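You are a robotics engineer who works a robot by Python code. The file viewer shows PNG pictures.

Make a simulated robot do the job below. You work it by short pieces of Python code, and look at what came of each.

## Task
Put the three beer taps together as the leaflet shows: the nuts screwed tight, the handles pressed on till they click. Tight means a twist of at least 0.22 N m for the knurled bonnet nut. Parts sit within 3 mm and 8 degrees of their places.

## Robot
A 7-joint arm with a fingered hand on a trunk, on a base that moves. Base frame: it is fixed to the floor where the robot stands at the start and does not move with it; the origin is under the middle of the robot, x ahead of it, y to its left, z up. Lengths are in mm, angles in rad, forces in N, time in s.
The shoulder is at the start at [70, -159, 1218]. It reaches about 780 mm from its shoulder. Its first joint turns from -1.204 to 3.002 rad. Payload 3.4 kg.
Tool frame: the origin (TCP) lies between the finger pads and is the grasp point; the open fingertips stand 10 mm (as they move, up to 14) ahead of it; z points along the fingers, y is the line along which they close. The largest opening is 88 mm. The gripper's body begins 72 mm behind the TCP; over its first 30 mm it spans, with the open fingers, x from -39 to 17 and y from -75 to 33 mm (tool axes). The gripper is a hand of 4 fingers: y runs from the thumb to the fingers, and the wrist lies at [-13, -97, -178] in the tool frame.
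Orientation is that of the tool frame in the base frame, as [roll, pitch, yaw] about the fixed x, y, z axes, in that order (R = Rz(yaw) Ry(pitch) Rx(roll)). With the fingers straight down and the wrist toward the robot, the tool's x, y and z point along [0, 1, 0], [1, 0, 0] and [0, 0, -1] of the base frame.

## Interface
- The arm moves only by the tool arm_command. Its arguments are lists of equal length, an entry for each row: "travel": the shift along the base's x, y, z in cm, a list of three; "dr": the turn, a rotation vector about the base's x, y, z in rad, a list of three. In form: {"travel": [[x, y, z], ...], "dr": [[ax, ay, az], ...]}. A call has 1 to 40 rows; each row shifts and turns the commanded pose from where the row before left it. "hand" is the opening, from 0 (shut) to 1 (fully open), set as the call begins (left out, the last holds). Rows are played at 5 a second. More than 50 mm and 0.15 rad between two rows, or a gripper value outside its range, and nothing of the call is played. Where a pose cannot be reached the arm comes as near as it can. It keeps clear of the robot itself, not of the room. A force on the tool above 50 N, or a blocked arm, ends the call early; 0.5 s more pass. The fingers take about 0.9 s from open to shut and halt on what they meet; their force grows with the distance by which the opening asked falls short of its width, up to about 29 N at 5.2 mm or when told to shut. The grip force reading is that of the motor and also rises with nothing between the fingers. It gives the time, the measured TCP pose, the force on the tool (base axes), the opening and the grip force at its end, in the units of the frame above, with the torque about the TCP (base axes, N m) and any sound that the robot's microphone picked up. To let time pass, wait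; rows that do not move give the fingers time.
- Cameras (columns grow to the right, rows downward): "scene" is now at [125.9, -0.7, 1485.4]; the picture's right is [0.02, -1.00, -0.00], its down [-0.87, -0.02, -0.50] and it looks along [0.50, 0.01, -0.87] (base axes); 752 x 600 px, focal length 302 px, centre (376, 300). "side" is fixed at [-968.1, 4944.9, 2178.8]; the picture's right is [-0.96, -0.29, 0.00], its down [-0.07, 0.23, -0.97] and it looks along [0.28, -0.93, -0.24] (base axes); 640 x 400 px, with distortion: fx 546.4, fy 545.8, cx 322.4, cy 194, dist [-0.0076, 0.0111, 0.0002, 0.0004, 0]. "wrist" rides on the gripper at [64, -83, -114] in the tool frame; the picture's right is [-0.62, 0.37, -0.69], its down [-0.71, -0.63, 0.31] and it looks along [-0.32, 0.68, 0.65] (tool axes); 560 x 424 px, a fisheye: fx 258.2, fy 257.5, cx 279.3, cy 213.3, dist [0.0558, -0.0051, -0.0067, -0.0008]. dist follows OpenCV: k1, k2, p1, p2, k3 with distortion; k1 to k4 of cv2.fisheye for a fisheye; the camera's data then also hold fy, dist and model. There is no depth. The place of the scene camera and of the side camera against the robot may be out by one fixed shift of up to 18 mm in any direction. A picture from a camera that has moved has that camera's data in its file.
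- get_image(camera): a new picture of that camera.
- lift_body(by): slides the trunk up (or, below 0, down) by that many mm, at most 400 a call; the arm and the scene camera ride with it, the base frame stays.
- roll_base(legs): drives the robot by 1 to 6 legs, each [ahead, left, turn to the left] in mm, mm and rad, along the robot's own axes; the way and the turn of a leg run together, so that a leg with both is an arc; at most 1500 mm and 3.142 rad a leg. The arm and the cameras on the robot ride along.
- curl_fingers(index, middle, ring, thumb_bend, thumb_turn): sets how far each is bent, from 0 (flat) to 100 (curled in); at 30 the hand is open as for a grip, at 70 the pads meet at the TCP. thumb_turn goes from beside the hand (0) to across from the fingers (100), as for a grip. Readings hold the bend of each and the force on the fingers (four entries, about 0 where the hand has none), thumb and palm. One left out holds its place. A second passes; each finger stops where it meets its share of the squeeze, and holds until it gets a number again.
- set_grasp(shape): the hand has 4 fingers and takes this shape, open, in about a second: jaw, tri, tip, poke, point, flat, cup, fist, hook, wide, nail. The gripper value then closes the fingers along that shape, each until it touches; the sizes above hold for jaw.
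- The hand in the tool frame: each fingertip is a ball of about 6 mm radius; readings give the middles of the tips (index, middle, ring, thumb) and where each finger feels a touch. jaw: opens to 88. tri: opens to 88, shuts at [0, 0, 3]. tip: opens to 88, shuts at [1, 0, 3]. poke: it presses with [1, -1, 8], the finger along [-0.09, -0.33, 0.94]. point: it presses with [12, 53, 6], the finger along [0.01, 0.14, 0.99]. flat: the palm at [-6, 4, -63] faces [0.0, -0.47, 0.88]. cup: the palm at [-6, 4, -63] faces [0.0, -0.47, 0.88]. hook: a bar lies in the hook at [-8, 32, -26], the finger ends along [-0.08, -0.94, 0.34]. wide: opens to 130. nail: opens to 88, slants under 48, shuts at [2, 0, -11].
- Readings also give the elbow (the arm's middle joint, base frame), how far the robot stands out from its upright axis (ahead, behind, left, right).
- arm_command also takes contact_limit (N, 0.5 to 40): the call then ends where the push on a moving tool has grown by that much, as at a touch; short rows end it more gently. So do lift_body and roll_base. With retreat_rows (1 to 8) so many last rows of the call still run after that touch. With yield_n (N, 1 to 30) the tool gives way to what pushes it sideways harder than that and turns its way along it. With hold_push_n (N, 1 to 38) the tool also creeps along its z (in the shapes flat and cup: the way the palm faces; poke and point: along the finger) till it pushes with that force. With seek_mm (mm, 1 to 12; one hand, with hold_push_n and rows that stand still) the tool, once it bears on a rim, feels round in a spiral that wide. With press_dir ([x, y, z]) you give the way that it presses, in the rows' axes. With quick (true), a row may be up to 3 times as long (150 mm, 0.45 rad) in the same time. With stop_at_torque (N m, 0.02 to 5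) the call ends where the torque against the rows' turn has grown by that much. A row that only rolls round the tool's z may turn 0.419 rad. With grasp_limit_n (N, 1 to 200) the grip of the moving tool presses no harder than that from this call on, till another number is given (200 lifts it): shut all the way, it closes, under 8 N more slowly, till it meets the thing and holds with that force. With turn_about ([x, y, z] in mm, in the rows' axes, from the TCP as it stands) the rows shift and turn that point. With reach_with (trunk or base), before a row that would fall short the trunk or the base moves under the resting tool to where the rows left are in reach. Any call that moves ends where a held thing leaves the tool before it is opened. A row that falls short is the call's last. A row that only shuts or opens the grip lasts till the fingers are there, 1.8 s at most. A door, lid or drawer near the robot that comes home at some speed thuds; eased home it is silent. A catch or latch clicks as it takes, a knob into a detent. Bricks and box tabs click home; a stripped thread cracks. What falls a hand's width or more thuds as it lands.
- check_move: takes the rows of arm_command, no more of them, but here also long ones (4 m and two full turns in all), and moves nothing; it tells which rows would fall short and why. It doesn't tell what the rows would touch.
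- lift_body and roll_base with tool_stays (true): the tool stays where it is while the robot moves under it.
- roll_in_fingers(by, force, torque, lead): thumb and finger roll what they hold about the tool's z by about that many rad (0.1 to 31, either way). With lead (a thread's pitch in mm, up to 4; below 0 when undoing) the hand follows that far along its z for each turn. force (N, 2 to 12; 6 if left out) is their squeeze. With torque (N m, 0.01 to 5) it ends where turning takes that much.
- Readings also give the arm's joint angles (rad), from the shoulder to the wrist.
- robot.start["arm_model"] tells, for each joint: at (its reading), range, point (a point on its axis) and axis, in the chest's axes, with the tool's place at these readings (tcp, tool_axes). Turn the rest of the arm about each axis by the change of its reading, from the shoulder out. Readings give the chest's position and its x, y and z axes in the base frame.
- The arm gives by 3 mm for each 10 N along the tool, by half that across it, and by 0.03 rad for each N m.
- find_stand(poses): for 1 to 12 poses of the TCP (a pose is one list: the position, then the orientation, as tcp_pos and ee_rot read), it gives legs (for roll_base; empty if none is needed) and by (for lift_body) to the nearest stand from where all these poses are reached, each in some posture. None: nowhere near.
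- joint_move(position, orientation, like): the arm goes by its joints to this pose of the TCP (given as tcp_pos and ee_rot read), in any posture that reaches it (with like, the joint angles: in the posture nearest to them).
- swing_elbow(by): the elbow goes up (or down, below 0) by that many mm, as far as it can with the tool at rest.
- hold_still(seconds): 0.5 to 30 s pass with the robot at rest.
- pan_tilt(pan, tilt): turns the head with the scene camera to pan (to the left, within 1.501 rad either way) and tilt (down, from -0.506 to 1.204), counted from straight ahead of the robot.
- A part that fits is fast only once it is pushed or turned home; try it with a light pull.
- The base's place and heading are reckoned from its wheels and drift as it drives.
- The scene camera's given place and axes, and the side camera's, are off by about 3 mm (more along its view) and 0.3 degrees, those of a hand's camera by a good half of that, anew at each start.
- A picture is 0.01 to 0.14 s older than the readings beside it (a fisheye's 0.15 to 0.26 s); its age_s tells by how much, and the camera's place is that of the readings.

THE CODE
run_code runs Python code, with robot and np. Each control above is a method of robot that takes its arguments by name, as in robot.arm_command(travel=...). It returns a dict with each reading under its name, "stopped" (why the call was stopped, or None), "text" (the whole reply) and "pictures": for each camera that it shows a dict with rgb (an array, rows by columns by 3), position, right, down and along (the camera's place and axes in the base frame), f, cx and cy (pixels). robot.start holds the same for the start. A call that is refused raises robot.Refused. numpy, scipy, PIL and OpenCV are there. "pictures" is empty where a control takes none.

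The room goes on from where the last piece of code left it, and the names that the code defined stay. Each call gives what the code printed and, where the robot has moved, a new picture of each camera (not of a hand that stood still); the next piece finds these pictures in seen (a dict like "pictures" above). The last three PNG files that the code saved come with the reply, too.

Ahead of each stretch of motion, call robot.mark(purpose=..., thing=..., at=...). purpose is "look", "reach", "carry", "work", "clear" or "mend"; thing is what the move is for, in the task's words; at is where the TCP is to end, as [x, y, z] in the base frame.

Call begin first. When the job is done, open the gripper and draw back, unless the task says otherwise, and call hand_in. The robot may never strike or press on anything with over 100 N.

Request:
begin()

```text
The code runs in /workdir/runs/start0.
time_s: 0.0
tcp_pos: [357.5, -495.9, 1146.1]
ee_rot: [3.14, 0.001, 1.572]
contact_force: [0.1, -0.3, 0.0]
wrist_torque: [-0.03, 0.03, 0.0]
opening: 87.6
finger_force: 0.1
shape: jaw
bend: [30.0, 30.0, 30.0, 30.0, 97.0]
finger forces: [0.0, 0.0, 0.0, 0.0, 0.1, 0.1]
fingertips: [[5.0, 49.3, 2.4], [-9.0, 49.6, 2.9], [-23.4, 49.8, 0.4], [0.4, -50.1, 1.0]]
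joint angles: [2.693, 0.234, -1.175, 1.749, -2.004, 1.03, 1.374]
elbow: [195.5, -247.7, 1454.1]
trunk travel left (down, up): [-840.0, 0.0]
robot x, y, heading: [-0.6, -2.2, 0.001]
stands out: [421.0, 225.0, 221.0, 553.0]
chest position: [-0.4, -2.3, 1216.8]
chest axes: [[1.0, 0.0, -0.0002], [0.0, 1.0, 0.0016], [0.0002, -0.0016, 1.0]]
head pan, tilt: [0.023, 1.047]
at 0 s; pictures: scene, wrist, side
```

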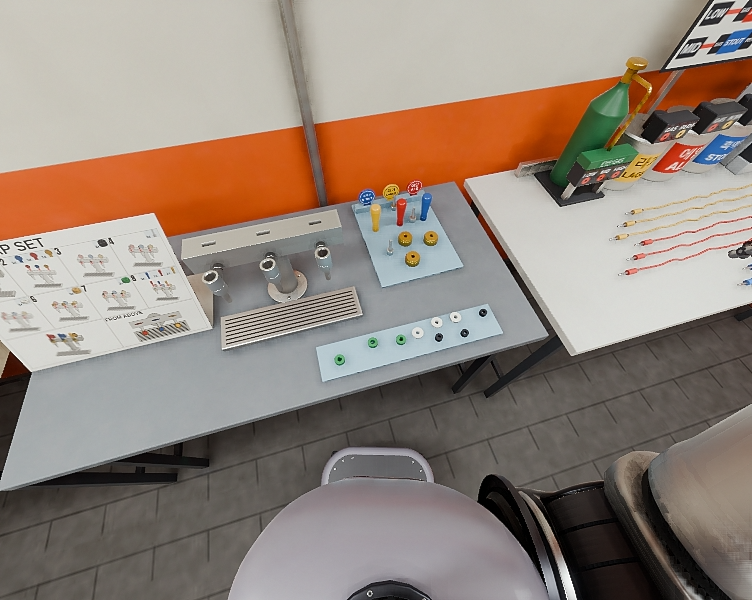

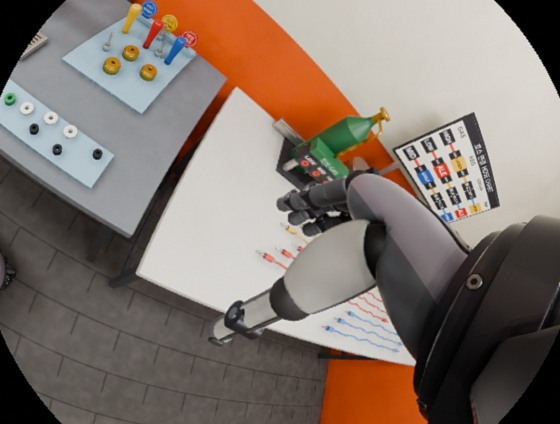

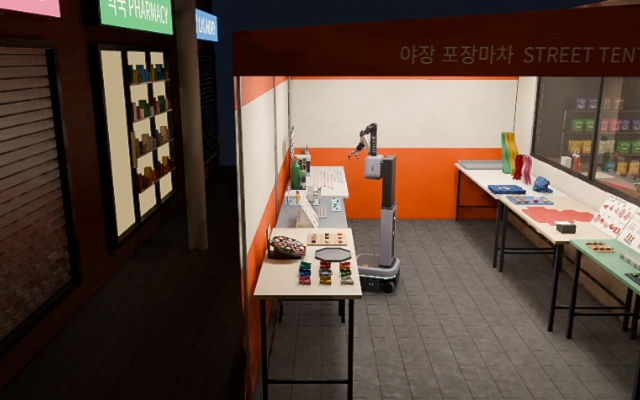

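```python
import numpy as np, cv2, os, json
from PIL import Image
print(robot.start.keys())
for k,v in robot.start.items():
    if k not in('pictures',): print(k, v if k!='text' else '')
P=robot.start['pictures']
for k,v in P.items():
    print(k,{a:(b if a!='rgb' else b.shape) for a,b in v.items()})
def crop(pic,x0,y0,x1,y1,s,name):
    im=pic['rgb'] if isinstance(pic,dict) else pic
    c=cv2.resize(im[y0:y1,x0:x1],None,fx=s,fy=s,interpolation=cv2.INTER_CUBIC)
    Image.fromarray(c).save(name)
crop(P['scene'],0,200,230,380,5,'a.png')
crop(P['scene'],170,170,520,400,4,'b.png')
print([m for m in dir(robot) if not m.startswith('_')])
```

```text
dict_keys(['stopped', 'text', 'time_s', 'tcp_pos', 'ee_rot', 'contact_force', 'wrist_torque', 'opening', 'finger_force', 'shape', 'bend', 'finger forces', 'fingertips', 'joint angles', 'elbow', 'trunk travel left (down, up)', 'robot x, y, heading', 'stands out', 'chest position', 'chest axes', 'head pan, tilt', 'pictures', 'arm_model'])
stopped None
text 
time_s 0.0
tcp_pos [357.5, -495.9, 1146.1]
ee_rot [3.14, 0.001, 1.572]
contact_force [0.1, -0.3, 0.0]
wrist_torque [-0.03, 0.03, 0.0]
opening 87.6
finger_force 0.1
shape jaw
bend [30.0, 30.0, 30.0, 30.0, 97.0]
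finger forces [0.0, 0.0, 0.0, 0.0, 0.1, 0.1]
fingertips [[5.0, 49.3, 2.4], [-9.0, 49.6, 2.9], [-23.4, 49.8, 0.4], [0.4, -50.1, 1.0]]
joint angles [2.693, 0.234, -1.175, 1.749, -2.004, 1.03, 1.374]
elbow [195.5, -247.7, 1454.1]
trunk travel left (down, up) [-840.0, 0.0]
robot x, y, heading [-0.6, -2.2, 0.001]
stands out [421.0, 225.0, 221.0, 553.0]
chest position [-0.4, -2.3, 1216.8]
chest axes [[1.0, 0.0, -0.0002], [0.0, 1.0, 0.0016], [0.0002, -0.0016, 1.0]]
head pan, tilt [0.023, 1.047]
arm_model {'at': [2.69252, 0.23318, -1.17408, 1.74934, -2.00346, 1.03062, 1.37375], 'range': [[-1.15192, 2.96706], [-0.40143, 2.56563], [-2.56563, 2.56563], [0.03491, 2.51327], [-2.86234, 2.86234], [-2.00713, 2.00713], [-3.00197, 3.00197]], 'point': [[69.8, -90.2, 0.4], [69.8, -156.9, 0.5], [105.2, -176.1, 74.1], [195.2, -246.7, 235.6], [224.8, -336.6, 210.9], [260.0, -504.1, 109.9], [293.1, -504.3, 66.0]], 'axis': [[0.0, -1.0, 0.0016], [0.9009, -0.0007, -0.4339], [0.4222, -0.2296, 0.8769], [0.8697, 0.3755, -0.3204], [0.1767, -0.8429, -0.5082], [0.7831, -0.1925, 0.5914], [0.6023, -0.0026, -0.7983]], 'slides': [False, False, False, False, False, False, False], 'tcp': [356.9, -492.1, -67.9], 'tool_axes': [[-0.0011, 1.0, -0.0041], [1.0, 0.0011, 0.0006], [0.0006, -0.0041, -1.0]]}
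scene {'position': array([ 1.2590e+02, -7.0000e-01,  1.4854e+03]), 'right': array([ 0.0221, -0.9998, -0.0016]), 'down': array([-0.8659, -0.0183, -0.4998]), 'along': array([ 0.4997,  0.0124, -0.8661]), 'f': 302.3, 'cx': 376.0, 'cy': 300.0, 'age_s': 0.047, 'rgb': (600, 752, 3)}
wrist {'position': array([ 272.6, -431.4, 1262.1]), 'right': array([ 0.3686, -0.6186,  0.6939]), 'down': array([-0.629 , -0.7156, -0.3037]), 'along': array([ 0.6845, -0.3245, -0.6529]), 'f': 258.2, 'cx': 279.3, 'cy': 213.3, 'fy': 257.5, 'dist': array([ 0.0558, -0.0051, -0.0067, -0.0008]), 'model': 'fisheye', 'age_s': 0.238, 'rgb': (424, 560, 3)}
side {'position': array([-968.1, 4944.9, 2178.8]), 'right': array([-0.9565, -0.2916,  0.    ]), 'down': array([-0.0701,  0.2299, -0.9707]), 'along': array([ 0.283 , -0.9285, -0.2403]), 'f': 546.4, 'cx': 322.4, 'cy': 194.0, 'fy': 545.8, 'dist': array([-0.0076,  0.0111,  0.0002,  0.0004,  0.    ]), 'model': 'radial', 'age_s': 0.104, 'rgb': (400, 640, 3)}
['Refused', 'start']
at 0 s; pictures: a.png, b.png
```

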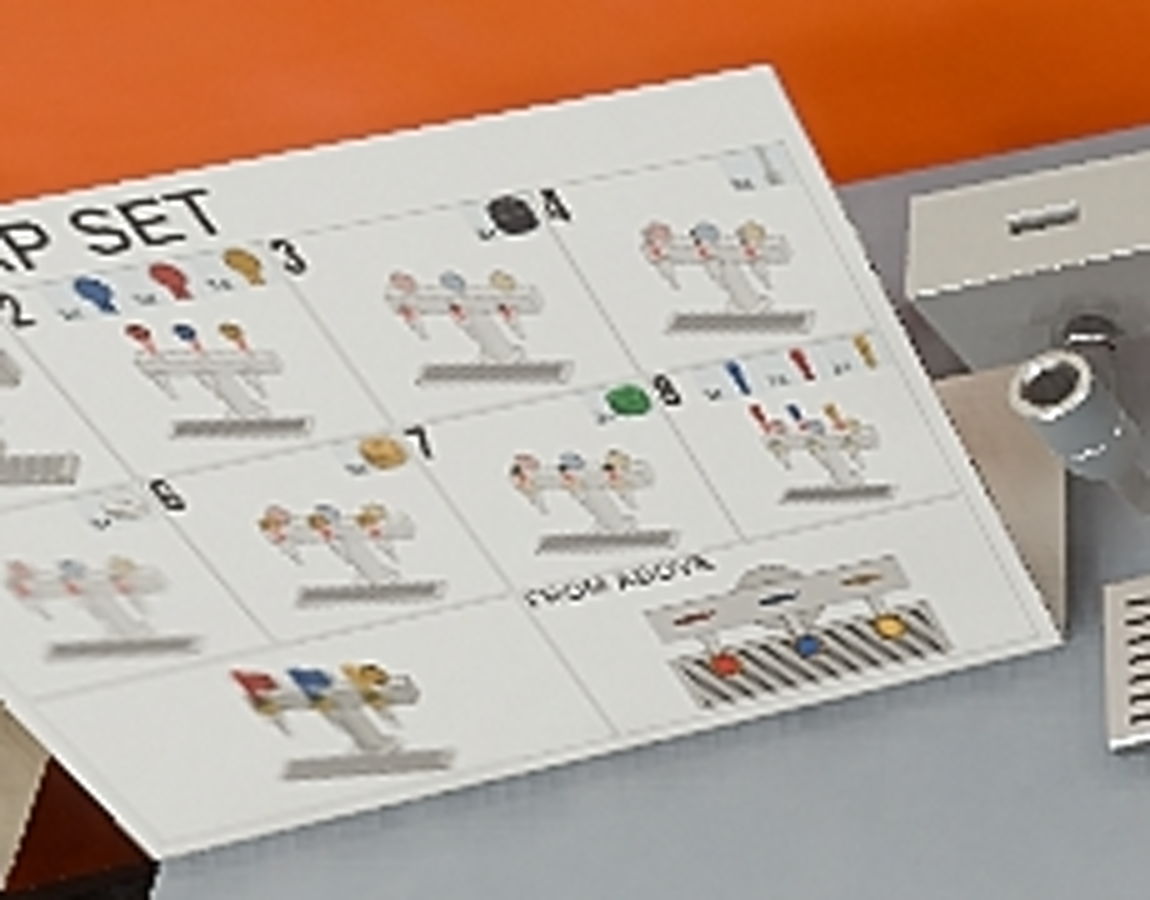

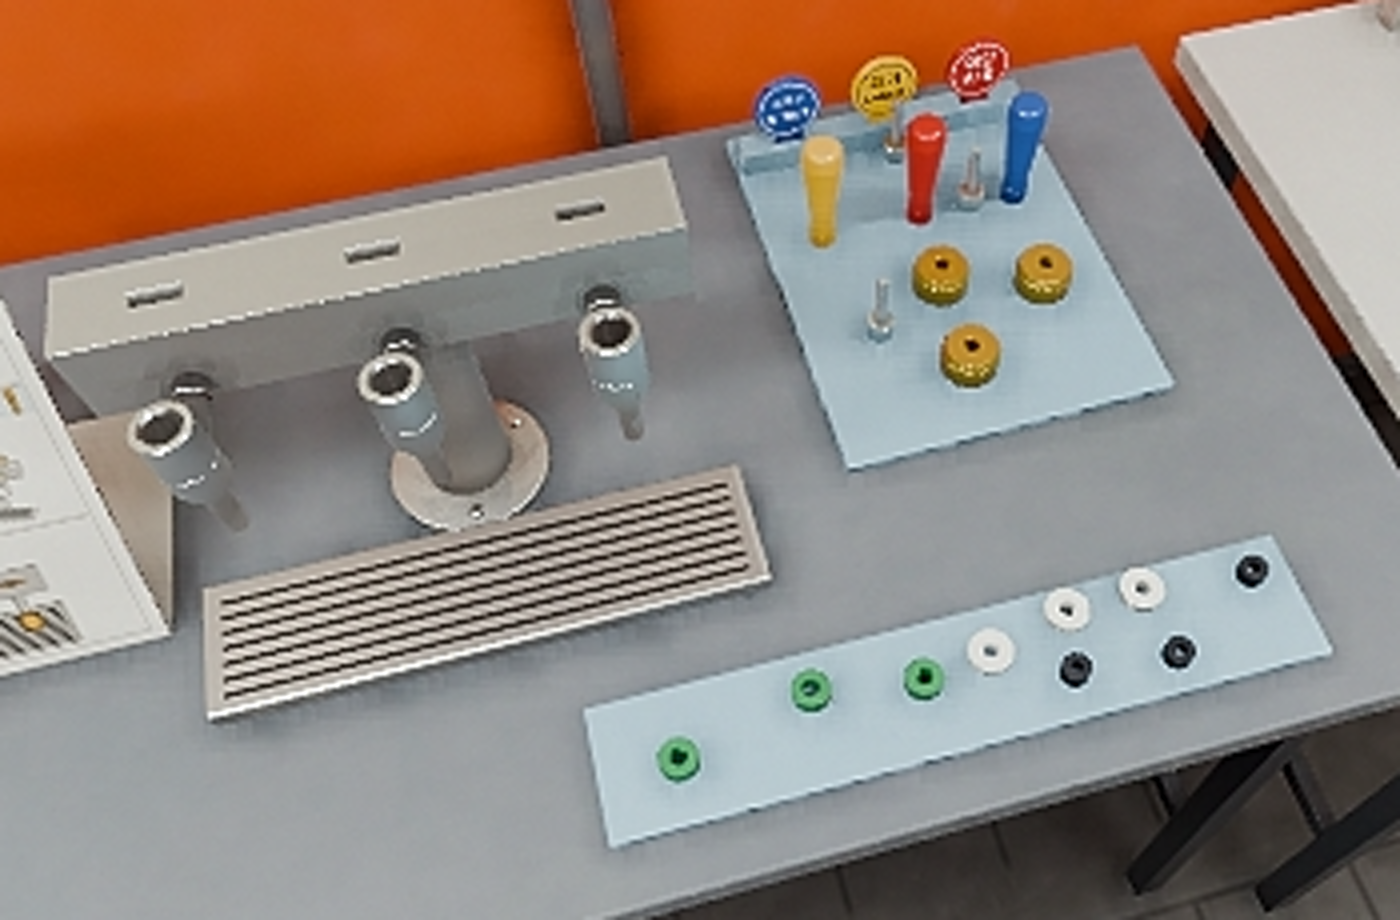

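```python
from scipy.spatial.transform import Rotation as Rot
def ray(pic,u,v):
    f=pic['f']; fy=pic.get('fy',f)
    if pic.get('model')=='fisheye':
        K=np.array([[f,0,pic['cx']],[0,fy,pic['cy']],[0,0,1.]])
        xd=(u-pic['cx'])/f; yd=(v-pic['cy'])/fy
        td=np.hypot(xd,yd); k=pic['dist']; t=td
        for _ in range(20):
            t=t-(t*(1+k[0]*t**2+k[1]*t**4+k[2]*t**6+k[3]*t**8)-td)/(1+3*k[0]*t**2+5*k[1]*t**4+7*k[2]*t**6+9*k[3]*t**8)
        s=np.sin(t)/max(td,1e-9)
        c=np.array([xd*s,yd*s,np.cos(t)])
    elif pic.get('model')=='radial':
        K=np.array([[f,0,pic['cx']],[0,fy,pic['cy']],[0,0,1.]])
        p=cv2.undistortPoints(np.array([[[u,v]]],float),K,np.array(pic['dist']))[0,0]
        c=np.array([p[0],p[1],1])
    else:
        c=np.array([(u-pic['cx'])/f,(v-pic['cy'])/fy,1])
    d=c[0]*np.array(pic['right'])+c[1]*np.array(pic['down'])+c[2]*np.array(pic['along'])
    return np.array(pic['position'],float),d/np.linalg.norm(d)
def proj(pic,X):
    X=np.atleast_2d(np.array(X,float))-np.array(pic['position'])
    c=np.stack([X@np.array(pic['right']),X@np.array(pic['down']),X@np.array(pic['along'])],1)
    f=pic['f']; fy=pic.get('fy',f)
    if pic.get('model')=='fisheye':
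        r=np.hypot(c[:,0],c[:,1]); t=np.arctan2(r,c[:,2]); k=pic['dist']
        td=t*(1+k[0]*t**2+k[1]*t**4+k[2]*t**6+k[3]*t**8)
        x=c[:,0]/np.maximum(r,1e-9)*td; y=c[:,1]/np.maximum(r,1e-9)*td
    else:
        x=c[:,0]/c[:,2]; y=c[:,1]/c[:,2]
        if pic.get('model')=='radial':
            k=pic['dist']; r2=x*x+y*y; s=1+k[0]*r2+k[1]*r2*r2
            x,y=x*s+2*k[2]*x*y+k[3]*(r2+2*x*x), y*s+k[2]*(r2+2*y*y)+2*k[3]*x*y
    o=np.stack([x*f+pic['cx'],y*fy+pic['cy']],1)
    return o[0] if len(o)==1 else o
def onz(pic,u,v,z):
    o,d=ray(pic,u,v); return o+d*(z-o[2])/d[2]
def tri(obs):
    A=np.zeros((3,3));b=np.zeros(3);R=[]
    for pic,u,v in obs:
        o,d=ray(pic,u,v); M=np.eye(3)-np.outer(d,d); A+=M;b+=M@o;R.append((o,M))
    X=np.linalg.solve(A,b)
    return X,[round(float(np.linalg.norm(M@(X-o))),1) for o,M in R]
np.set_printoptions(precision=2,suppress=True,linewidth=160)
S0=P['scene'];W0=P['wrist'];D0=P['side']
crop(W0,0,0,240,240,5,'a.png')
crop(D0,240,110,420,320,5,'b.png')
```

```text
at 0 s; pictures: a.png, b.png
```

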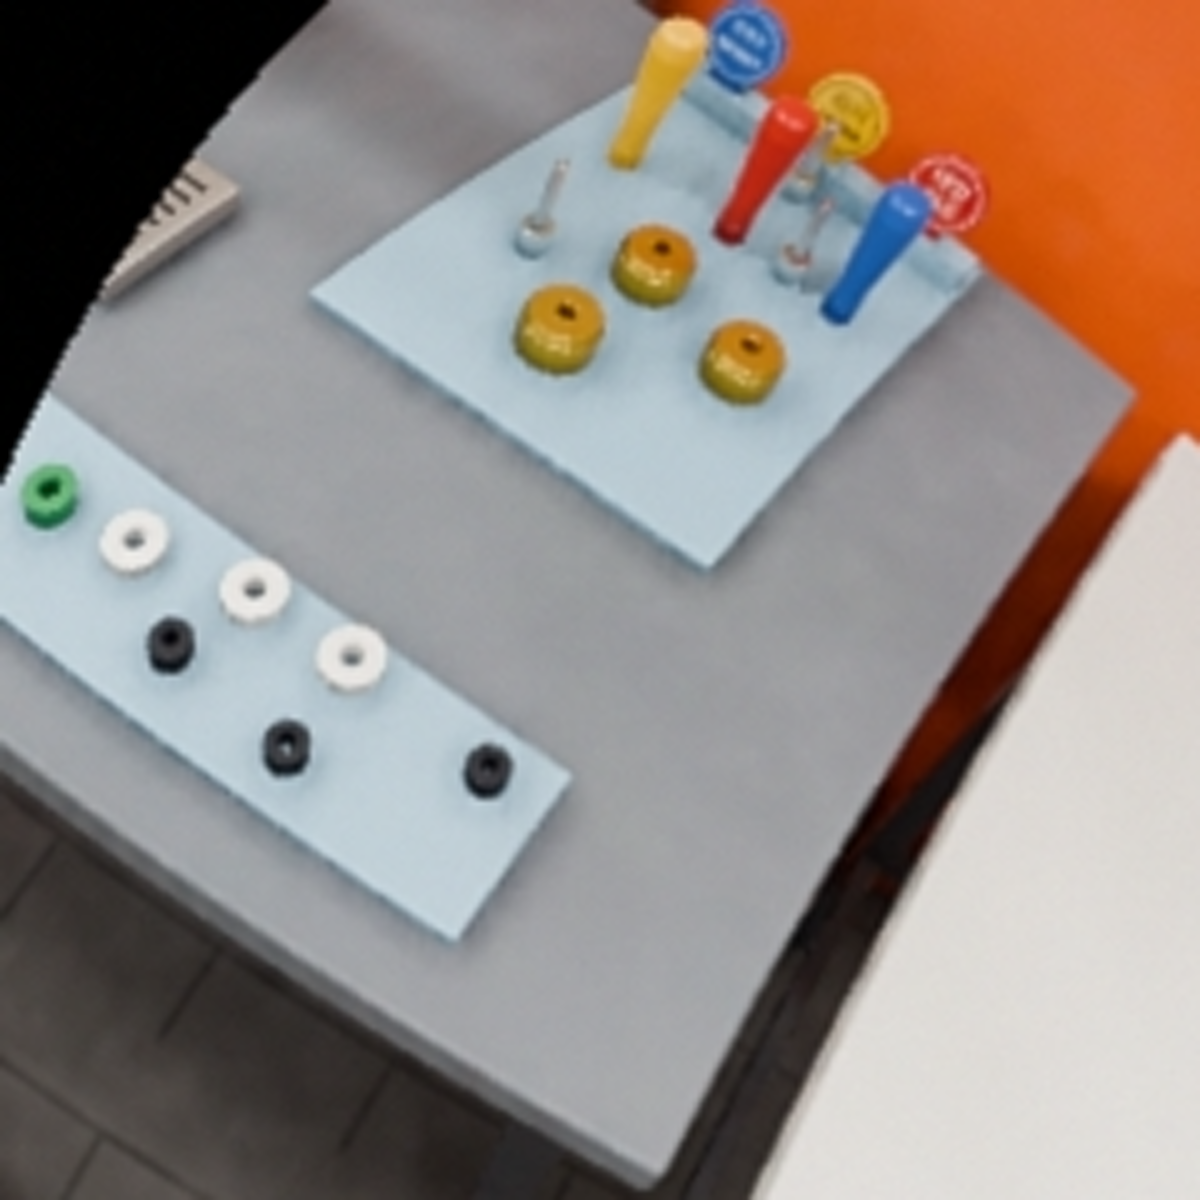

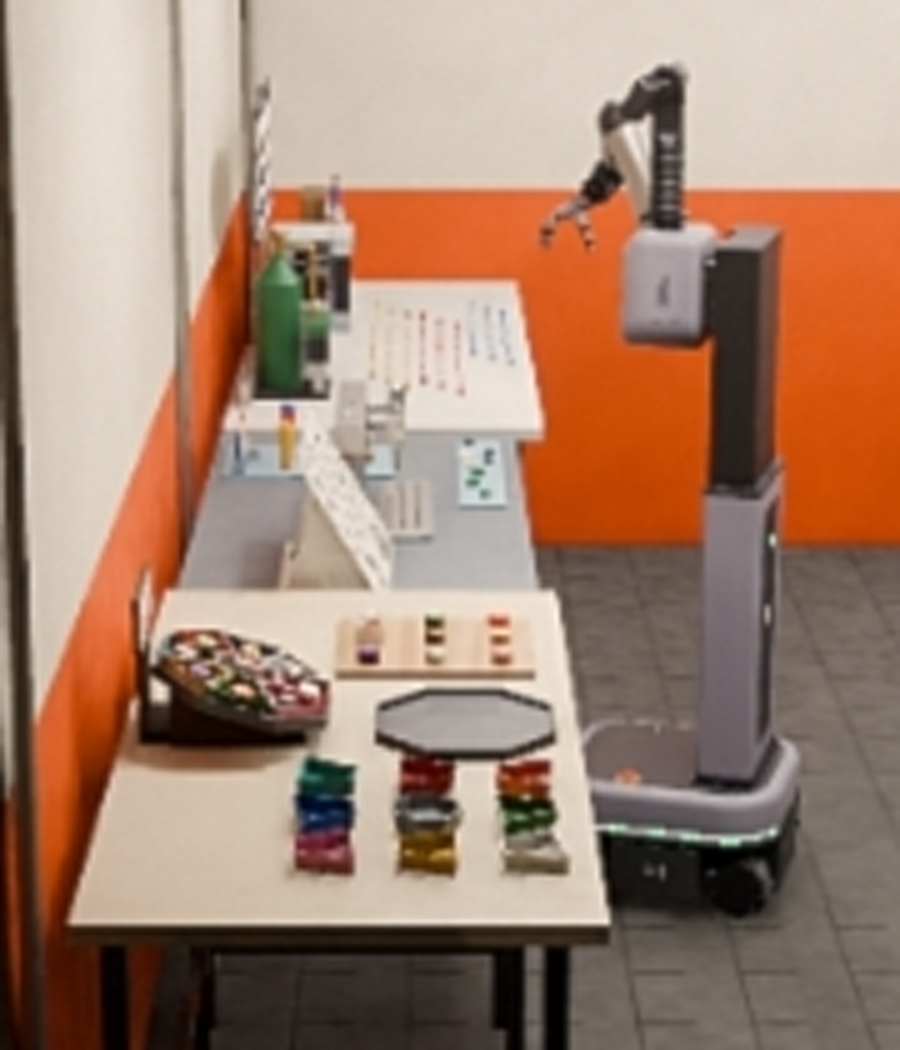

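```python
def s(u,v): return (S0,170+(u+.5)/4-.5,170+(v+.5)/4-.5)
def w(u,v): return (W0,(u+.5)/5-.5,(v+.5)/5-.5)
pts={'matA_fl':(s(848,468),w(311,294)),'matA_fr':(s(1174,384),w(709,568)),'matB_br':(s(1272,535),w(571,775)),'matB_fr':(s(1333,651),w(457,940)),
'wh1':(s(990,650),w(134,540)),'wh2':(s(1066,608),w(254,589)),'wh3':(s(1142,587),w(351,657)),'tablecorner':(s(1137,46),w(1136,395)),
'nut1':(s(971,345),w(566,311)),'nut2':(s(941,264),w(661,247)),'nut3':(s(1045,262),w(750,345)),'tray':(s(771,576),w(240,190)),
'hY':(s(823,150),w(680,35)),'hR':(s(927,126),w(790,115)),'hB':(s(1029,103),w(906,202)),'bB':(s(787,106),w(748,44)),'bY':(s(885,87),w(848,115)),'bR':(s(979,68),w(948,195))}
for k,v in pts.items(): print(k,*tri(v))
```

```text
matA_fl [581.19  -5.26 771.65] [0.0, 0.0]
matA_fr [ 654.41 -240.13  776.58] [0.5, 0.5]
matB_br [ 528.66 -289.23  780.43] [0.1, 0.1]
matB_fr [ 446.35 -314.69  779.28] [1.0, 1.0]
wh1 [440.77 -96.68 782.32] [0.8, 0.8]
wh2 [ 470.31 -146.81  783.36] [0.3, 0.3]
wh3 [ 485.26 -196.85  785.08] [0.0, 0.0]
tablecorner [1031.25 -255.29  765.77] [2.1, 2.1]
nut1 [669.9  -91.77 798.41] [0.4, 0.4]
nut2 [744.6  -72.1  799.38] [0.6, 0.6]
nut3 [ 746.57 -149.45  800.45] [1.1, 1.1]
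tray [523.29  40.37 797.32] [37.0, 37.0]
hY [789.3   16.99 865.54] [1.8, 1.8]
hR [813.25 -57.83 866.04] [2.9, 2.9]
hB [ 838.9  -133.29  865.55] [3.3, 3.3]
bB [884.26  47.56 823.28] [0.8, 0.8]
bY [904.76 -29.64 826.31] [0.4, 0.4]
bR [ 929.63 -105.19  824.58] [1.0, 1.0]
at 0 s; pictures: none, as the robot has not moved
```

```python
th=np.radians(17.0)
U=np.array([np.cos(th),np.sin(th),0]);V=np.array([-np.sin(th),np.cos(th),0]);Z=np.array([0,0,1.])
def T(X): X=np.array(X,float); return np.array([X@U,X@V,X[2]])
def B(t): return t[0]*U+t[1]*V+t[2]*Z
for k,v in pts.items(): print(k,T(tri(v)[0]))
for n,(u,v) in {'front l':(2,489),'front r':(548,335),'back r':(454,181),'front m':(300,405),'leaf bl':(31,371),'leaf br':(212,328),'tray fl':(222,348),'tray fr':(363,314),'tray br':(354,286),'base':(287,287),'g1':(339,359),'g2':(373,342),'g3':(401,339),'k3':(483,312)}.items(): print(n,T(onz(S0,u,v,775)))
def d(u,v): return (D0,240+(u+.5)/5-.5,110+(v+.5)/5-.5)
print('tap1',T(tri([s(162,427),d(398,412)])[0]))
print('tap3',T(tri([s(610,328),d(398,388)])[0]))
print('bar fl',T(tri([s(47,358),d(360,402)])[0]))
print('bar fr',T(tri([s(686,226),d(362,381)])[0]))
print('leaf top r',T(tri([(S0,154,213),d(307,410)])[0]))
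for z in (930,950,970):
    print(z,[T(onz(*s(*p),z)) for p in [(162,427),(390,378),(610,328),(155,297),(373,252),(581,210)]])
print('legs',T(onz(S0,457,391,0)),T(onz(S0,488,396,0)),T(onz(S0,208,463,0)),T(onz(S0,175,477,0)))
print('base front',onz(S0,378,448,300),onz(S0,378,448,250))
```

```text
matA_fl [ 554.26 -174.96  771.65]
matA_fr [ 555.61 -420.97  776.58]
matB_br [ 421.   -431.16  780.43]
matB_fr [ 334.84 -431.44  779.28]
wh1 [ 393.25 -221.32  782.32]
wh2 [ 406.84 -277.9   783.36]
wh3 [ 406.5  -330.12  785.08]
tablecorner [ 911.55 -545.64  765.77]
nut1 [ 613.8  -283.62  798.41]
nut2 [ 690.99 -286.65  799.38]
nut3 [ 670.25 -361.19  800.45]
tray [ 512.22 -114.39  797.32]
hY [ 759.78 -214.52  865.54]
hR [ 760.81 -293.07  866.04]
hB [ 763.28 -372.74  865.55]
bB [ 859.53 -213.05  823.28]
bY [ 856.56 -292.87  826.31]
bR [ 858.26 -372.39  824.58]
front l [298.87 689.45 775.  ]
front r [ 297.4 -540.3  775. ]
back r [ 904.66 -541.69  775.  ]
front m [298.04  92.13 775.  ]
leaf bl [550.95 700.41 775.  ]
leaf br [549.94 281.89 775.  ]
tray fl [486.66 258.48 775.  ]
tray fr [ 483.36 -102.94  775.  ]
tray br [ 575.19 -100.78  775.  ]
base [622.75  79.51 775.  ]
g1 [379.76 -15.68 775.  ]
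g2 [ 399.94 -107.3   775.  ]
g3 [ 388.52 -177.5   775.  ]
k3 [ 402.61 -410.58  775.  ]
tap1 [539.39 184.9  998.15]
tap3 [542.52 -38.41 992.03]
bar fl [ 597.77  232.46 1018.94]
bar fr [609.29 -93.21 989.86]
leaf top r [ 705.46  282.69 1028.9 ]
930 [array([587.7 , 214.97, 930.  ]), array([587.31,  89.6 , 930.  ]), array([588.91, -37.76, 930.  ]), array([685.78, 218.32, 930.  ]), array([686.35,  90.26, 930.  ]), array([686.14, -37.72, 930.  ])]
950 [array([570.87, 205.88, 950.  ]), array([570.49,  85.03, 950.  ]), array([572.03, -37.75, 950.  ]), array([665.42, 209.11, 950.  ]), array([665.97,  85.66, 950.  ]), array([665.76, -37.71, 950.  ])]
970 [array([554.03, 196.79, 970.  ]), array([553.67,  80.45, 970.  ]), array([555.15, -37.74, 970.  ]), array([645.05, 199.9 , 970.  ]), array([645.58,  81.06, 970.  ]), array([645.38, -37.7 , 970.  ])]
legs [ 350.9  -506.65    0.  ] [ 288.75 -640.13    0.  ] [359.52 653.41   0.  ] [343.23 788.53   0.  ]
base front [206.92  -4.09 300.  ] [210.33  -4.23 250.  ]
at 0 s; pictures: none, as the robot has not moved
```

```python
def pose(t,yaw=0): return [float(x) for x in B(t)]+[np.pi,0,np.pi/2+th+yaw]
keys={'badgeR':(858,-372,830),'badgeB':(858,-213,830),'slot1':(645,197,1040),'slot3':(645,-38,1040),'g1':(380,-16,785),'g2':(400,-107,785),'k3':(402,-410,785),'tap1h':(555,197,1130),'tap1':(555,197,960),'tap3':(555,-38,960),'tap3h':(555,-38,1130),'hB':(763,-373,850)}
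r=robot.find_stand(poses=[pose(v) for v in keys.values()]);print(r)
r=robot.find_stand(poses=[pose(v) for k,v in keys.items() if not k.startswith('badge')]);print(r)
r=robot.find_stand(poses=[pose(v) for k,v in keys.items() if k[:2] in('ba','sl')]);print(r)
```

```text
{'stopped': None, 'text': 'legs: [[225.0, -225.0, 0.0], [0.0, 0.0, 1.571]]\nby: 0.0', 'legs': [[225.0, -225.0, 0.0], [0.0, 0.0, 1.571]], 'by': 0.0, 'pictures': {}}
{'stopped': None, 'text': 'legs: [[150.0, -75.0, 0.0], [0.0, 0.0, 1.047]]\nby: 0.0', 'legs': [[150.0, -75.0, 0.0], [0.0, 0.0, 1.047]], 'by': 0.0, 'pictures': {}}
{'stopped': None, 'text': 'legs: [[300.0, 75.0, 0.0], [0.0, 0.0, 0.262]]\nby: -200.0', 'legs': [[300.0, 75.0, 0.0], [0.0, 0.0, 0.262]], 'by': -200.0, 'pictures': {}}
at 0 s; pictures: scene, wrist, side
```

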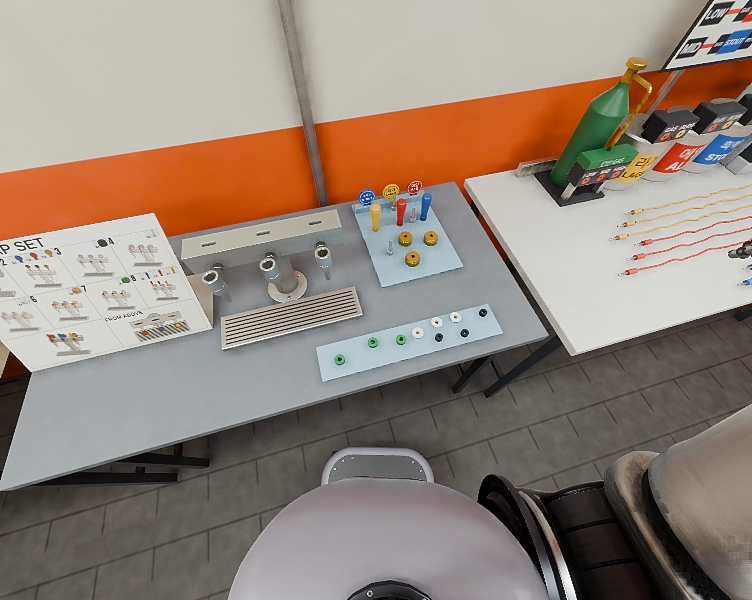

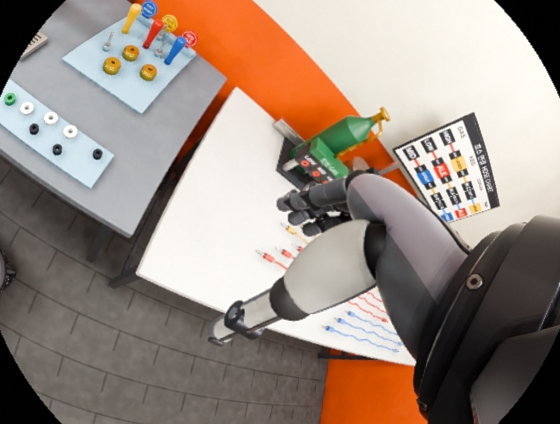

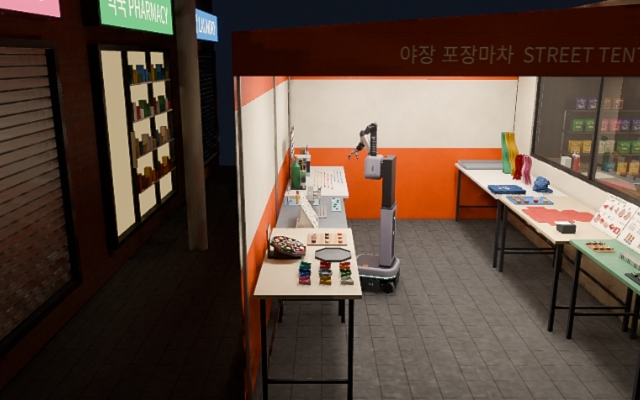

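```python
from scipy.optimize import least_squares
AM=robot.start['arm_model']
q_at=np.array(AM['at']);qlo,qhi=np.array(AM['range']).T
Ap=np.array(AM['point']);Aa=np.array(AM['axis']);Aa/=np.linalg.norm(Aa,axis=1)[:,None]
Rt0=np.array(AM['tool_axes']).T;pt0=np.array(AM['tcp'])
def rv(a,t):
    K=np.array([[0,-a[2],a[1]],[a[2],0,-a[0]],[-a[1],a[0],0]]);return np.eye(3)+np.sin(t)*K+(1-np.cos(t))*K@K
def fk(q):
    R=np.eye(3);t=np.zeros(3);ps=[];ax=[]
    for i in range(7):
        ps.append(R@Ap[i]+t);ax.append(R@Aa[i])
        Ri=rv(Aa[i],q[i]-q_at[i]); ti=Ap[i]-Ri@Ap[i]
        t=R@ti+t;R=R@Ri
    return R@pt0+t,R@Rt0,np.array(ps),np.array(ax)
def ik(p,R,q0,it=60):
    q=q0.copy();mid=(qlo+qhi)/2;rg=(qhi-qlo)/2
    for k in range(it):
        pp,RR,ps,ax=fk(q)
        e=np.r_[(p-pp)/300,Rot.from_matrix(R@RR.T).as_rotvec()]
        J=np.r_[np.cross(ax,pp-ps).T/300,ax.T]
        Ji=J.T@np.linalg.inv(J@J.T+2e-3*np.eye(6))
        dq=Ji@e
        if k<it-15: dq+= (np.eye(7)-Ji@J)@(-0.3*((q-mid)/rg)**5)
        n=np.abs(dq).max()
        if n>.3:dq*=.3/n
        q=np.clip(q+dq,qlo,qhi)
    pp,RR,ps,ax=fk(q)
    return q,np.linalg.norm(p-pp)+300*np.linalg.norm(Rot.from_matrix(R@RR.T).as_rotvec()),ps
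def Rz(a): return rv(Z,a)
Rdown=np.array([[0,1,0],[1,0,0],[0,0,-1.]]).T
def evalstand(ub,vb,hd,zc,keys,yaw=0,q0=None):
    out={}
    for k,t in keys.items():
        p=Rz(-hd)@(np.array(t[:3],float)-[ub,vb,zc]);y=t[3] if len(t)>3 else yaw
        R=Rz(y-hd)@Rdown
        q,e,ps=ik(p,R,q_at if q0 is None else q0)
        seg=np.r_[np.linspace(ps[3],ps[5],8),np.linspace(ps[5],p,5)]
        dd=np.linalg.norm(np.maximum(np.abs(seg-[30,0,0])-[100,100,115],0),axis=1).min()
        out[k]=(q,e,np.minimum(q-qlo,qhi-q).min(),dd,ps[3]+[0,0,zc])
    return out
for st in [(200,0,0,1217),(200,-60,0.3,1217),(230,-100,0.5,1167)]:
    print(st)
    for k,v in evalstand(*st,keys).items(): print('  ',k,v[0],'err %.0f marg %.2f chest %.0f'%v[1:4],v[4])
```

```text
(200, 0, 0, 1217)
   badgeR [ 1.23  0.32 -0.92  0.2  -1.51  0.64  2.27] err 7 marg 0.16 chest 244 [ 307.43 -267.13 1115.32]
   badgeB [ 1.58  0.37  0.49  0.91 -1.27 -0.2   0.69] err 0 marg 0.77 chest 252 [ 335.64 -245.66 1194.83]
   slot1 [ 2.01 -0.15  1.2   1.6  -1.8  -1.24  1.82] err 0 marg 0.25 chest 191 [ 321.02  -88.27 1323.54]
   slot3 [ 2.83 -0.35  0.26  2.25  0.13  0.11  0.31] err 0 marg 0.05 chest 111 [ 176.22  -52.44 1455.88]
   g1 [ 1.18  0.03  0.52  2.3   0.24  1.81 -0.42] err 0 marg 0.20 chest 102 [ 318.98 -151.9  1087.32]
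   g2 [ 1.15  0.66  0.47  2.41 -0.26  1.62 -0.77] err 0 marg 0.11 chest 127 [ 267.99 -319.28 1101.68]
   k3 [ 1.98  1.07 -0.65  1.94 -1.15  0.97 -0.06] err 0 marg 0.57 chest 316 [ 187.46 -410.84 1244.53]
   tap1h [ 2.31 -0.12  1.38  1.8  -1.53 -1.36  1.91] err 0 marg 0.28 chest 133 [ 276.26  -94.55 1397.93]
   tap1 [ 2.02 -0.32  1.07  1.81 -1.88 -1.21  2.24] err 0 marg 0.08 chest 144 [ 307.8   -43.91 1315.77]
   tap3 [ 2.22  0.35  0.65  2.51  0.76  1.08 -0.76] err 3 marg 0.00 chest 129 [ 297.48 -235.92 1362.35]
   tap3h [ 2.97 -0.23  0.45  2.51 -2.59  0.33  3.  ] err 334 marg 0.00 chest 77 [ 141.77  -79.89 1478.19]
   hB [ 1.83  0.39 -0.29  1.26 -1.39  0.42  1.12] err 0 marg 0.79 chest 258 [ 324.1  -270.04 1257.38]
(200, -60, 0.3, 1217)
   badgeR [ 1.62  0.49 -0.46  0.98 -1.42  0.47  1.52] err 0 marg 0.89 chest 270 [ 311.74 -299.55 1204.37]
   badgeB [ 1.78  0.26 -0.22  1.26 -0.77  0.19  0.86] err 0 marg 0.66 chest 249 [ 338.3  -235.69 1245.04]
   slot1 [ 2.07 -0.03  1.05  1.59 -1.7  -1.23  1.93] err 0 marg 0.37 chest 193 [ 321.11 -123.45 1339.11]
   slot3 [ 2.85 -0.4   0.11  2.35  0.15  0.11  0.48] err 0 marg 0.00 chest 103 [ 169.69  -44.83 1455.25]
   g1 [ 1.23 -0.13  0.57  2.23  0.58  1.8  -0.08] err 0 marg 0.21 chest 98 [ 321.53 -106.22 1102.94]
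   g2 [1.26 0.04 0.3  2.39 0.33 1.8  0.05] err 0 marg 0.13 chest 98 [ 327.61 -159.12 1105.31]
   k3 [ 1.99  1.32 -0.83  2.05 -1.07  1.19 -0.15] err 0 marg 0.46 chest 301 [ 122.88 -433.   1220.52]
   tap1h [ 2.97 -0.4   0.5   1.93 -2.27  0.55  3.  ] err 249 marg 0.00 chest 109 [ 138.15  -34.49 1461.24]
   tap1 [ 1.89 -0.14  1.07  1.76 -1.89 -1.36  2.27] err 0 marg 0.26 chest 192 [ 333.44  -92.77 1291.32]
   tap3 [ 2.27  0.36  0.57  2.51  0.86  1.16 -0.55] err 44 marg 0.00 chest 137 [ 288.98 -241.28 1372.12]
   tap3h [ 2.97 -0.39  0.39  2.51 -2.45  0.43  3.  ] err 377 marg 0.00 chest 72 [ 139.98  -40.7  1463.75]
   hB [ 1.98  0.58 -0.47  1.56 -0.99  0.5   0.74] err 0 marg 0.95 chest 272 [ 287.7  -321.25 1285.1 ]
(230, -100, 0.5, 1167)
   badgeR [ 2.01  0.61 -0.63  1.47 -1.15  0.5   1.09] err 0 marg 0.96 chest 275 [ 277.93 -331.67 1239.59]
   badgeB [ 2.01  0.25 -0.46  1.67 -0.6   0.37  0.82] err 0 marg 0.65 chest 237 [ 322.75 -238.31 1259.42]
   slot1 [ 2.97 -0.4   0.07  1.86 -2.21  0.48  3.  ] err 262 marg 0.00 chest 128 [ 142.35  -45.3  1415.18]
   slot3 [ 2.43  0.97  0.9   2.47 -1.84 -1.47  1.92] err 0 marg 0.04 chest 165 [ 198.9  -373.84 1291.35]
   g1 [ 1.36 -0.27  0.72  2.32  0.95  1.82  0.18] err 0 marg 0.13 chest 56 [ 324.36  -64.28 1092.1 ]
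   g2 [ 1.31 -0.21  0.44  2.51  0.76  1.86  0.42] err 3 marg 0.00 chest 58 [ 324.97  -86.03 1073.03]
   k3 [ 2.    1.42 -1.12  2.22 -1.12  1.5  -0.15] err 0 marg 0.29 chest 237 [  90.2  -437.31 1163.63]
   tap1h [ 2.97 -0.4   0.39  1.95 -2.3   0.71  3.  ] err 337 marg 0.00 chest 115 [ 139.73  -37.19 1412.13]
   tap1 [ 2.08 -0.08  1.06  1.8  -1.67 -1.38  2.32] err 0 marg 0.32 chest 189 [ 318.44 -110.19 1290.23]
   tap3 [ 2.51  0.46  0.66  2.51  1.2   1.22 -0.54] err 144 marg 0.00 chest 140 [ 239.38 -266.03 1363.46]
   tap3h [ 2.97 -0.4   0.11  2.51 -2.66  1.14  3.  ] err 581 marg 0.00 chest 84 [ 142.18  -44.31 1414.78]
   hB [ 2.07  0.45 -0.85  1.91 -0.9   0.81  0.85] err 0 marg 0.60 chest 255 [ 291.96 -297.   1267.88]
at 0 s; pictures: none, as the robot has not moved
```

```python
import itertools,time
sh=np.array([69.8,-156.9,0.5]);wr=np.array([-13,-97,-178.])
def wdist(ub,vb,hd,zc,t,y):
    p=Rz(-hd)@(np.array(t[:3],float)-[ub,vb,zc]);R=Rz(y-hd)@Rdown
    w_=p+R@wr
    return np.linalg.norm(w_-sh),w_
ds=[np.linalg.norm(fk(np.r_[q_at[:3],a,q_at[4:]])[2][5]-sh) for a in (0.035,0.3,0.6,2.0,2.2,2.51)];print(ds)
K2={'badgeR':(858,-372,835,0),'badgeB':(858,-213,835,0),'slot1':(645,197,1060,0),'slot3':(645,-38,1060,0),'g1':(380,-16,785,.5),'g2':(400,-107,785,.3),'k3':(402,-410,785,0),'tap1h':(555,197,1130,.5),'tap1':(555,197,960,.5),'tap3':(555,-38,960,.3),'tap3h':(555,-38,1130,.3),'hB':(763,-373,850,0)}
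res=[]
for ub,vb,hd,zc in itertools.product(range(60,240,20),range(-260,80,20),(0,.15,.3,.45,.6,.8,1.0),(1217,1170,1120)):
    d_=[wdist(ub,vb,hd,zc,t,t[3]) for t in K2.values()]
    dd=np.array([x[0] for x in d_]);xs=np.array([x[1][0] for x in d_])
    res.append((min(560-dd.max(),dd.min()-240,(xs.min()-170)),ub,vb,hd,zc,dd.min(),dd.max(),xs.min()))
res.sort(reverse=True)
for r in res[:15]:print(np.array(r))
```

```text
[np.float64(572.9385718527457), np.float64(574.1363941657593), np.float64(563.3577441950089), np.float64(357.2515845180235), np.float64(310.5375347407921), np.float64(232.21720128975025)]
[ -23.36  140.   -120.      0.   1170.    264.44  583.36  161.11]
[ -23.38  140.   -100.      0.   1120.    216.62  576.01  161.11]
[ -23.62  140.   -120.      0.   1120.    227.32  583.62  161.11]
[ -27.4   140.   -100.      0.   1170.    255.29  587.4   161.11]
[ -28.89  160.    -40.      0.   1170.    228.17  585.12  141.11]
[ -28.89  160.    -60.      0.   1170.    233.27  579.    141.11]
[ -28.89  160.    -80.      0.   1217.    281.57  588.16  141.11]
[ -28.89  160.    -80.      0.   1170.    239.93  573.51  141.11]
[ -28.89  160.   -100.      0.   1217.    288.5   583.44  141.11]
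[ -28.89  160.   -100.      0.   1170.    248.03  568.67  141.11]
[ -28.89  160.   -120.      0.   1217.    296.62  579.38  141.11]
[ -28.89  160.   -120.      0.   1170.    257.43  564.5   141.11]
[ -28.89  160.   -120.      0.   1120.    219.14  572.26  141.11]
[ -28.89  160.   -140.      0.   1217.    293.81  577.01  141.11]
[ -28.89  160.   -140.      0.   1170.    254.19  580.58  141.11]
at 0 s; pictures: none, as the robot has not moved
```

```python
def twist(dx,dy,t):
    if abs(t)<1e-6: return [dx,dy,0.]
    M=np.array([[np.sin(t),-(1-np.cos(t))],[1-np.cos(t),np.sin(t)]])/t
    a=np.linalg.solve(M,[dx,dy]);return [float(a[0]),float(a[1]),float(t)]
tg=B((210,-70,0))
robot.mark(purpose='reach',thing='badges',at=[757,-298,1146])
r=robot.roll_base(legs=[twist(tg[0],tg[1],th+0.15)])
print(r['text'])
last=r
```

```text
time_s: 2.1
tcp_pos: [754.1, -298.4, 1146.3]
ee_rot: [-3.139, 0.0, 2.015]
contact_force: [0.1, -0.4, -0.1]
wrist_torque: [-0.01, 0.02, -0.04]
opening: 87.6
finger_force: 0.0
shape: jaw
bend: [30.0, 30.0, 30.0, 30.0, 97.0]
finger forces: [0.1, 0.0, 0.0, 0.0, 0.1, 0.1]
fingertips: [[5.0, 49.3, 2.4], [-9.0, 49.6, 2.9], [-23.4, 49.8, 0.4], [0.4, -50.1, 1.0]]
joint angles: [2.691, 0.234, -1.173, 1.747, -2.004, 1.031, 1.375]
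elbow: [499.6, -144.9, 1453.5]
trunk travel left (down, up): [-840.0, 0.0]
robot x, y, heading: [219.7, -2.5, 0.438]
stands out: [423.0, 245.0, 251.0, 553.0]
chest position: [220.4, -3.6, 1217.3]
chest axes: [[0.904, 0.4275, -0.0012], [-0.4275, 0.904, 0.0018], [0.0018, -0.0011, 1.0]]
head pan, tilt: [0.023, 1.047]
at 2 s; pictures: scene, wrist, side
```

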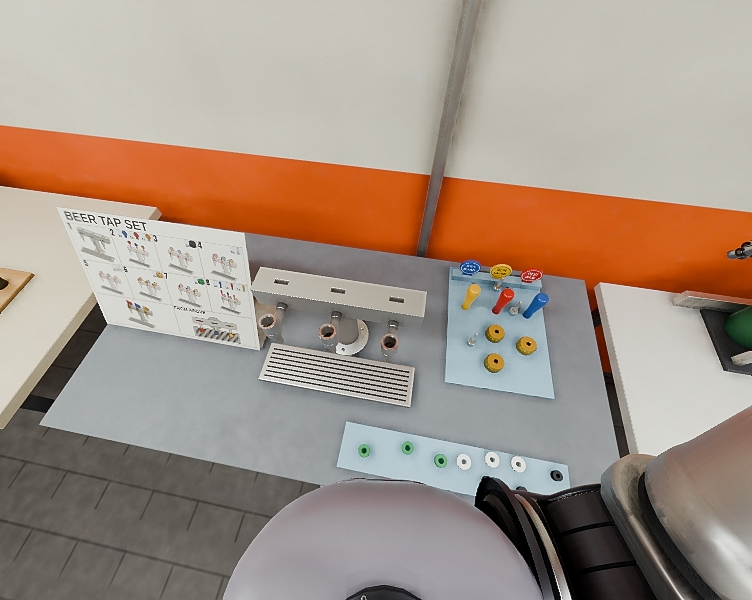

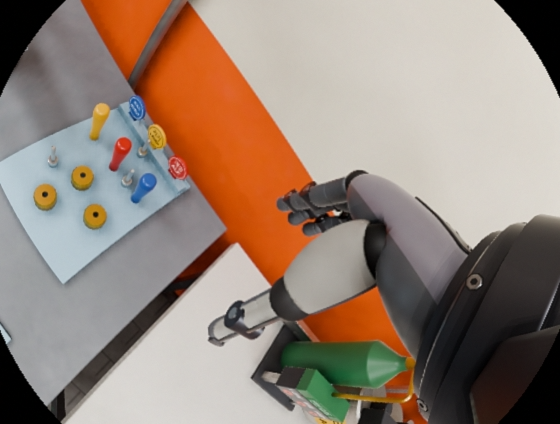

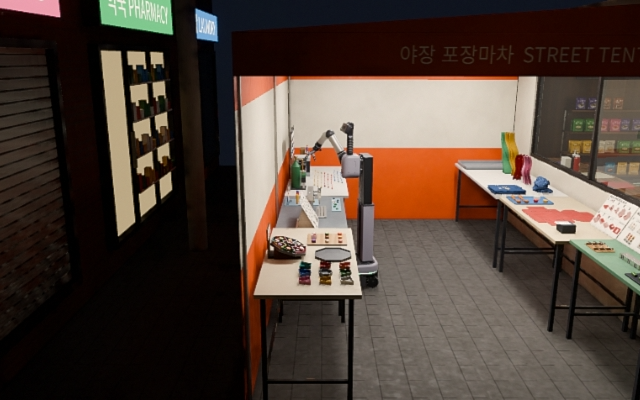

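```python
S1=seen['scene'];W1=seen['wrist']
src=np.float32([[56.5,207],[243.5,233],[260,349.5],[107,323]]);dst=np.float32([[0,0],[1400,0],[1400,1000],[0,1000]])
Image.fromarray(cv2.warpPerspective(S1['rgb'],cv2.getPerspectiveTransform(src,dst),(1400,1000),flags=cv2.INTER_LANCZOS4)).save('a.png')
crop(S1,240,250,440,420,6,'b.png')
crop(S1,420,250,590,410,7,'c.png')
```

```text
at 2 s; pictures: a.png, b.png, c.png
```

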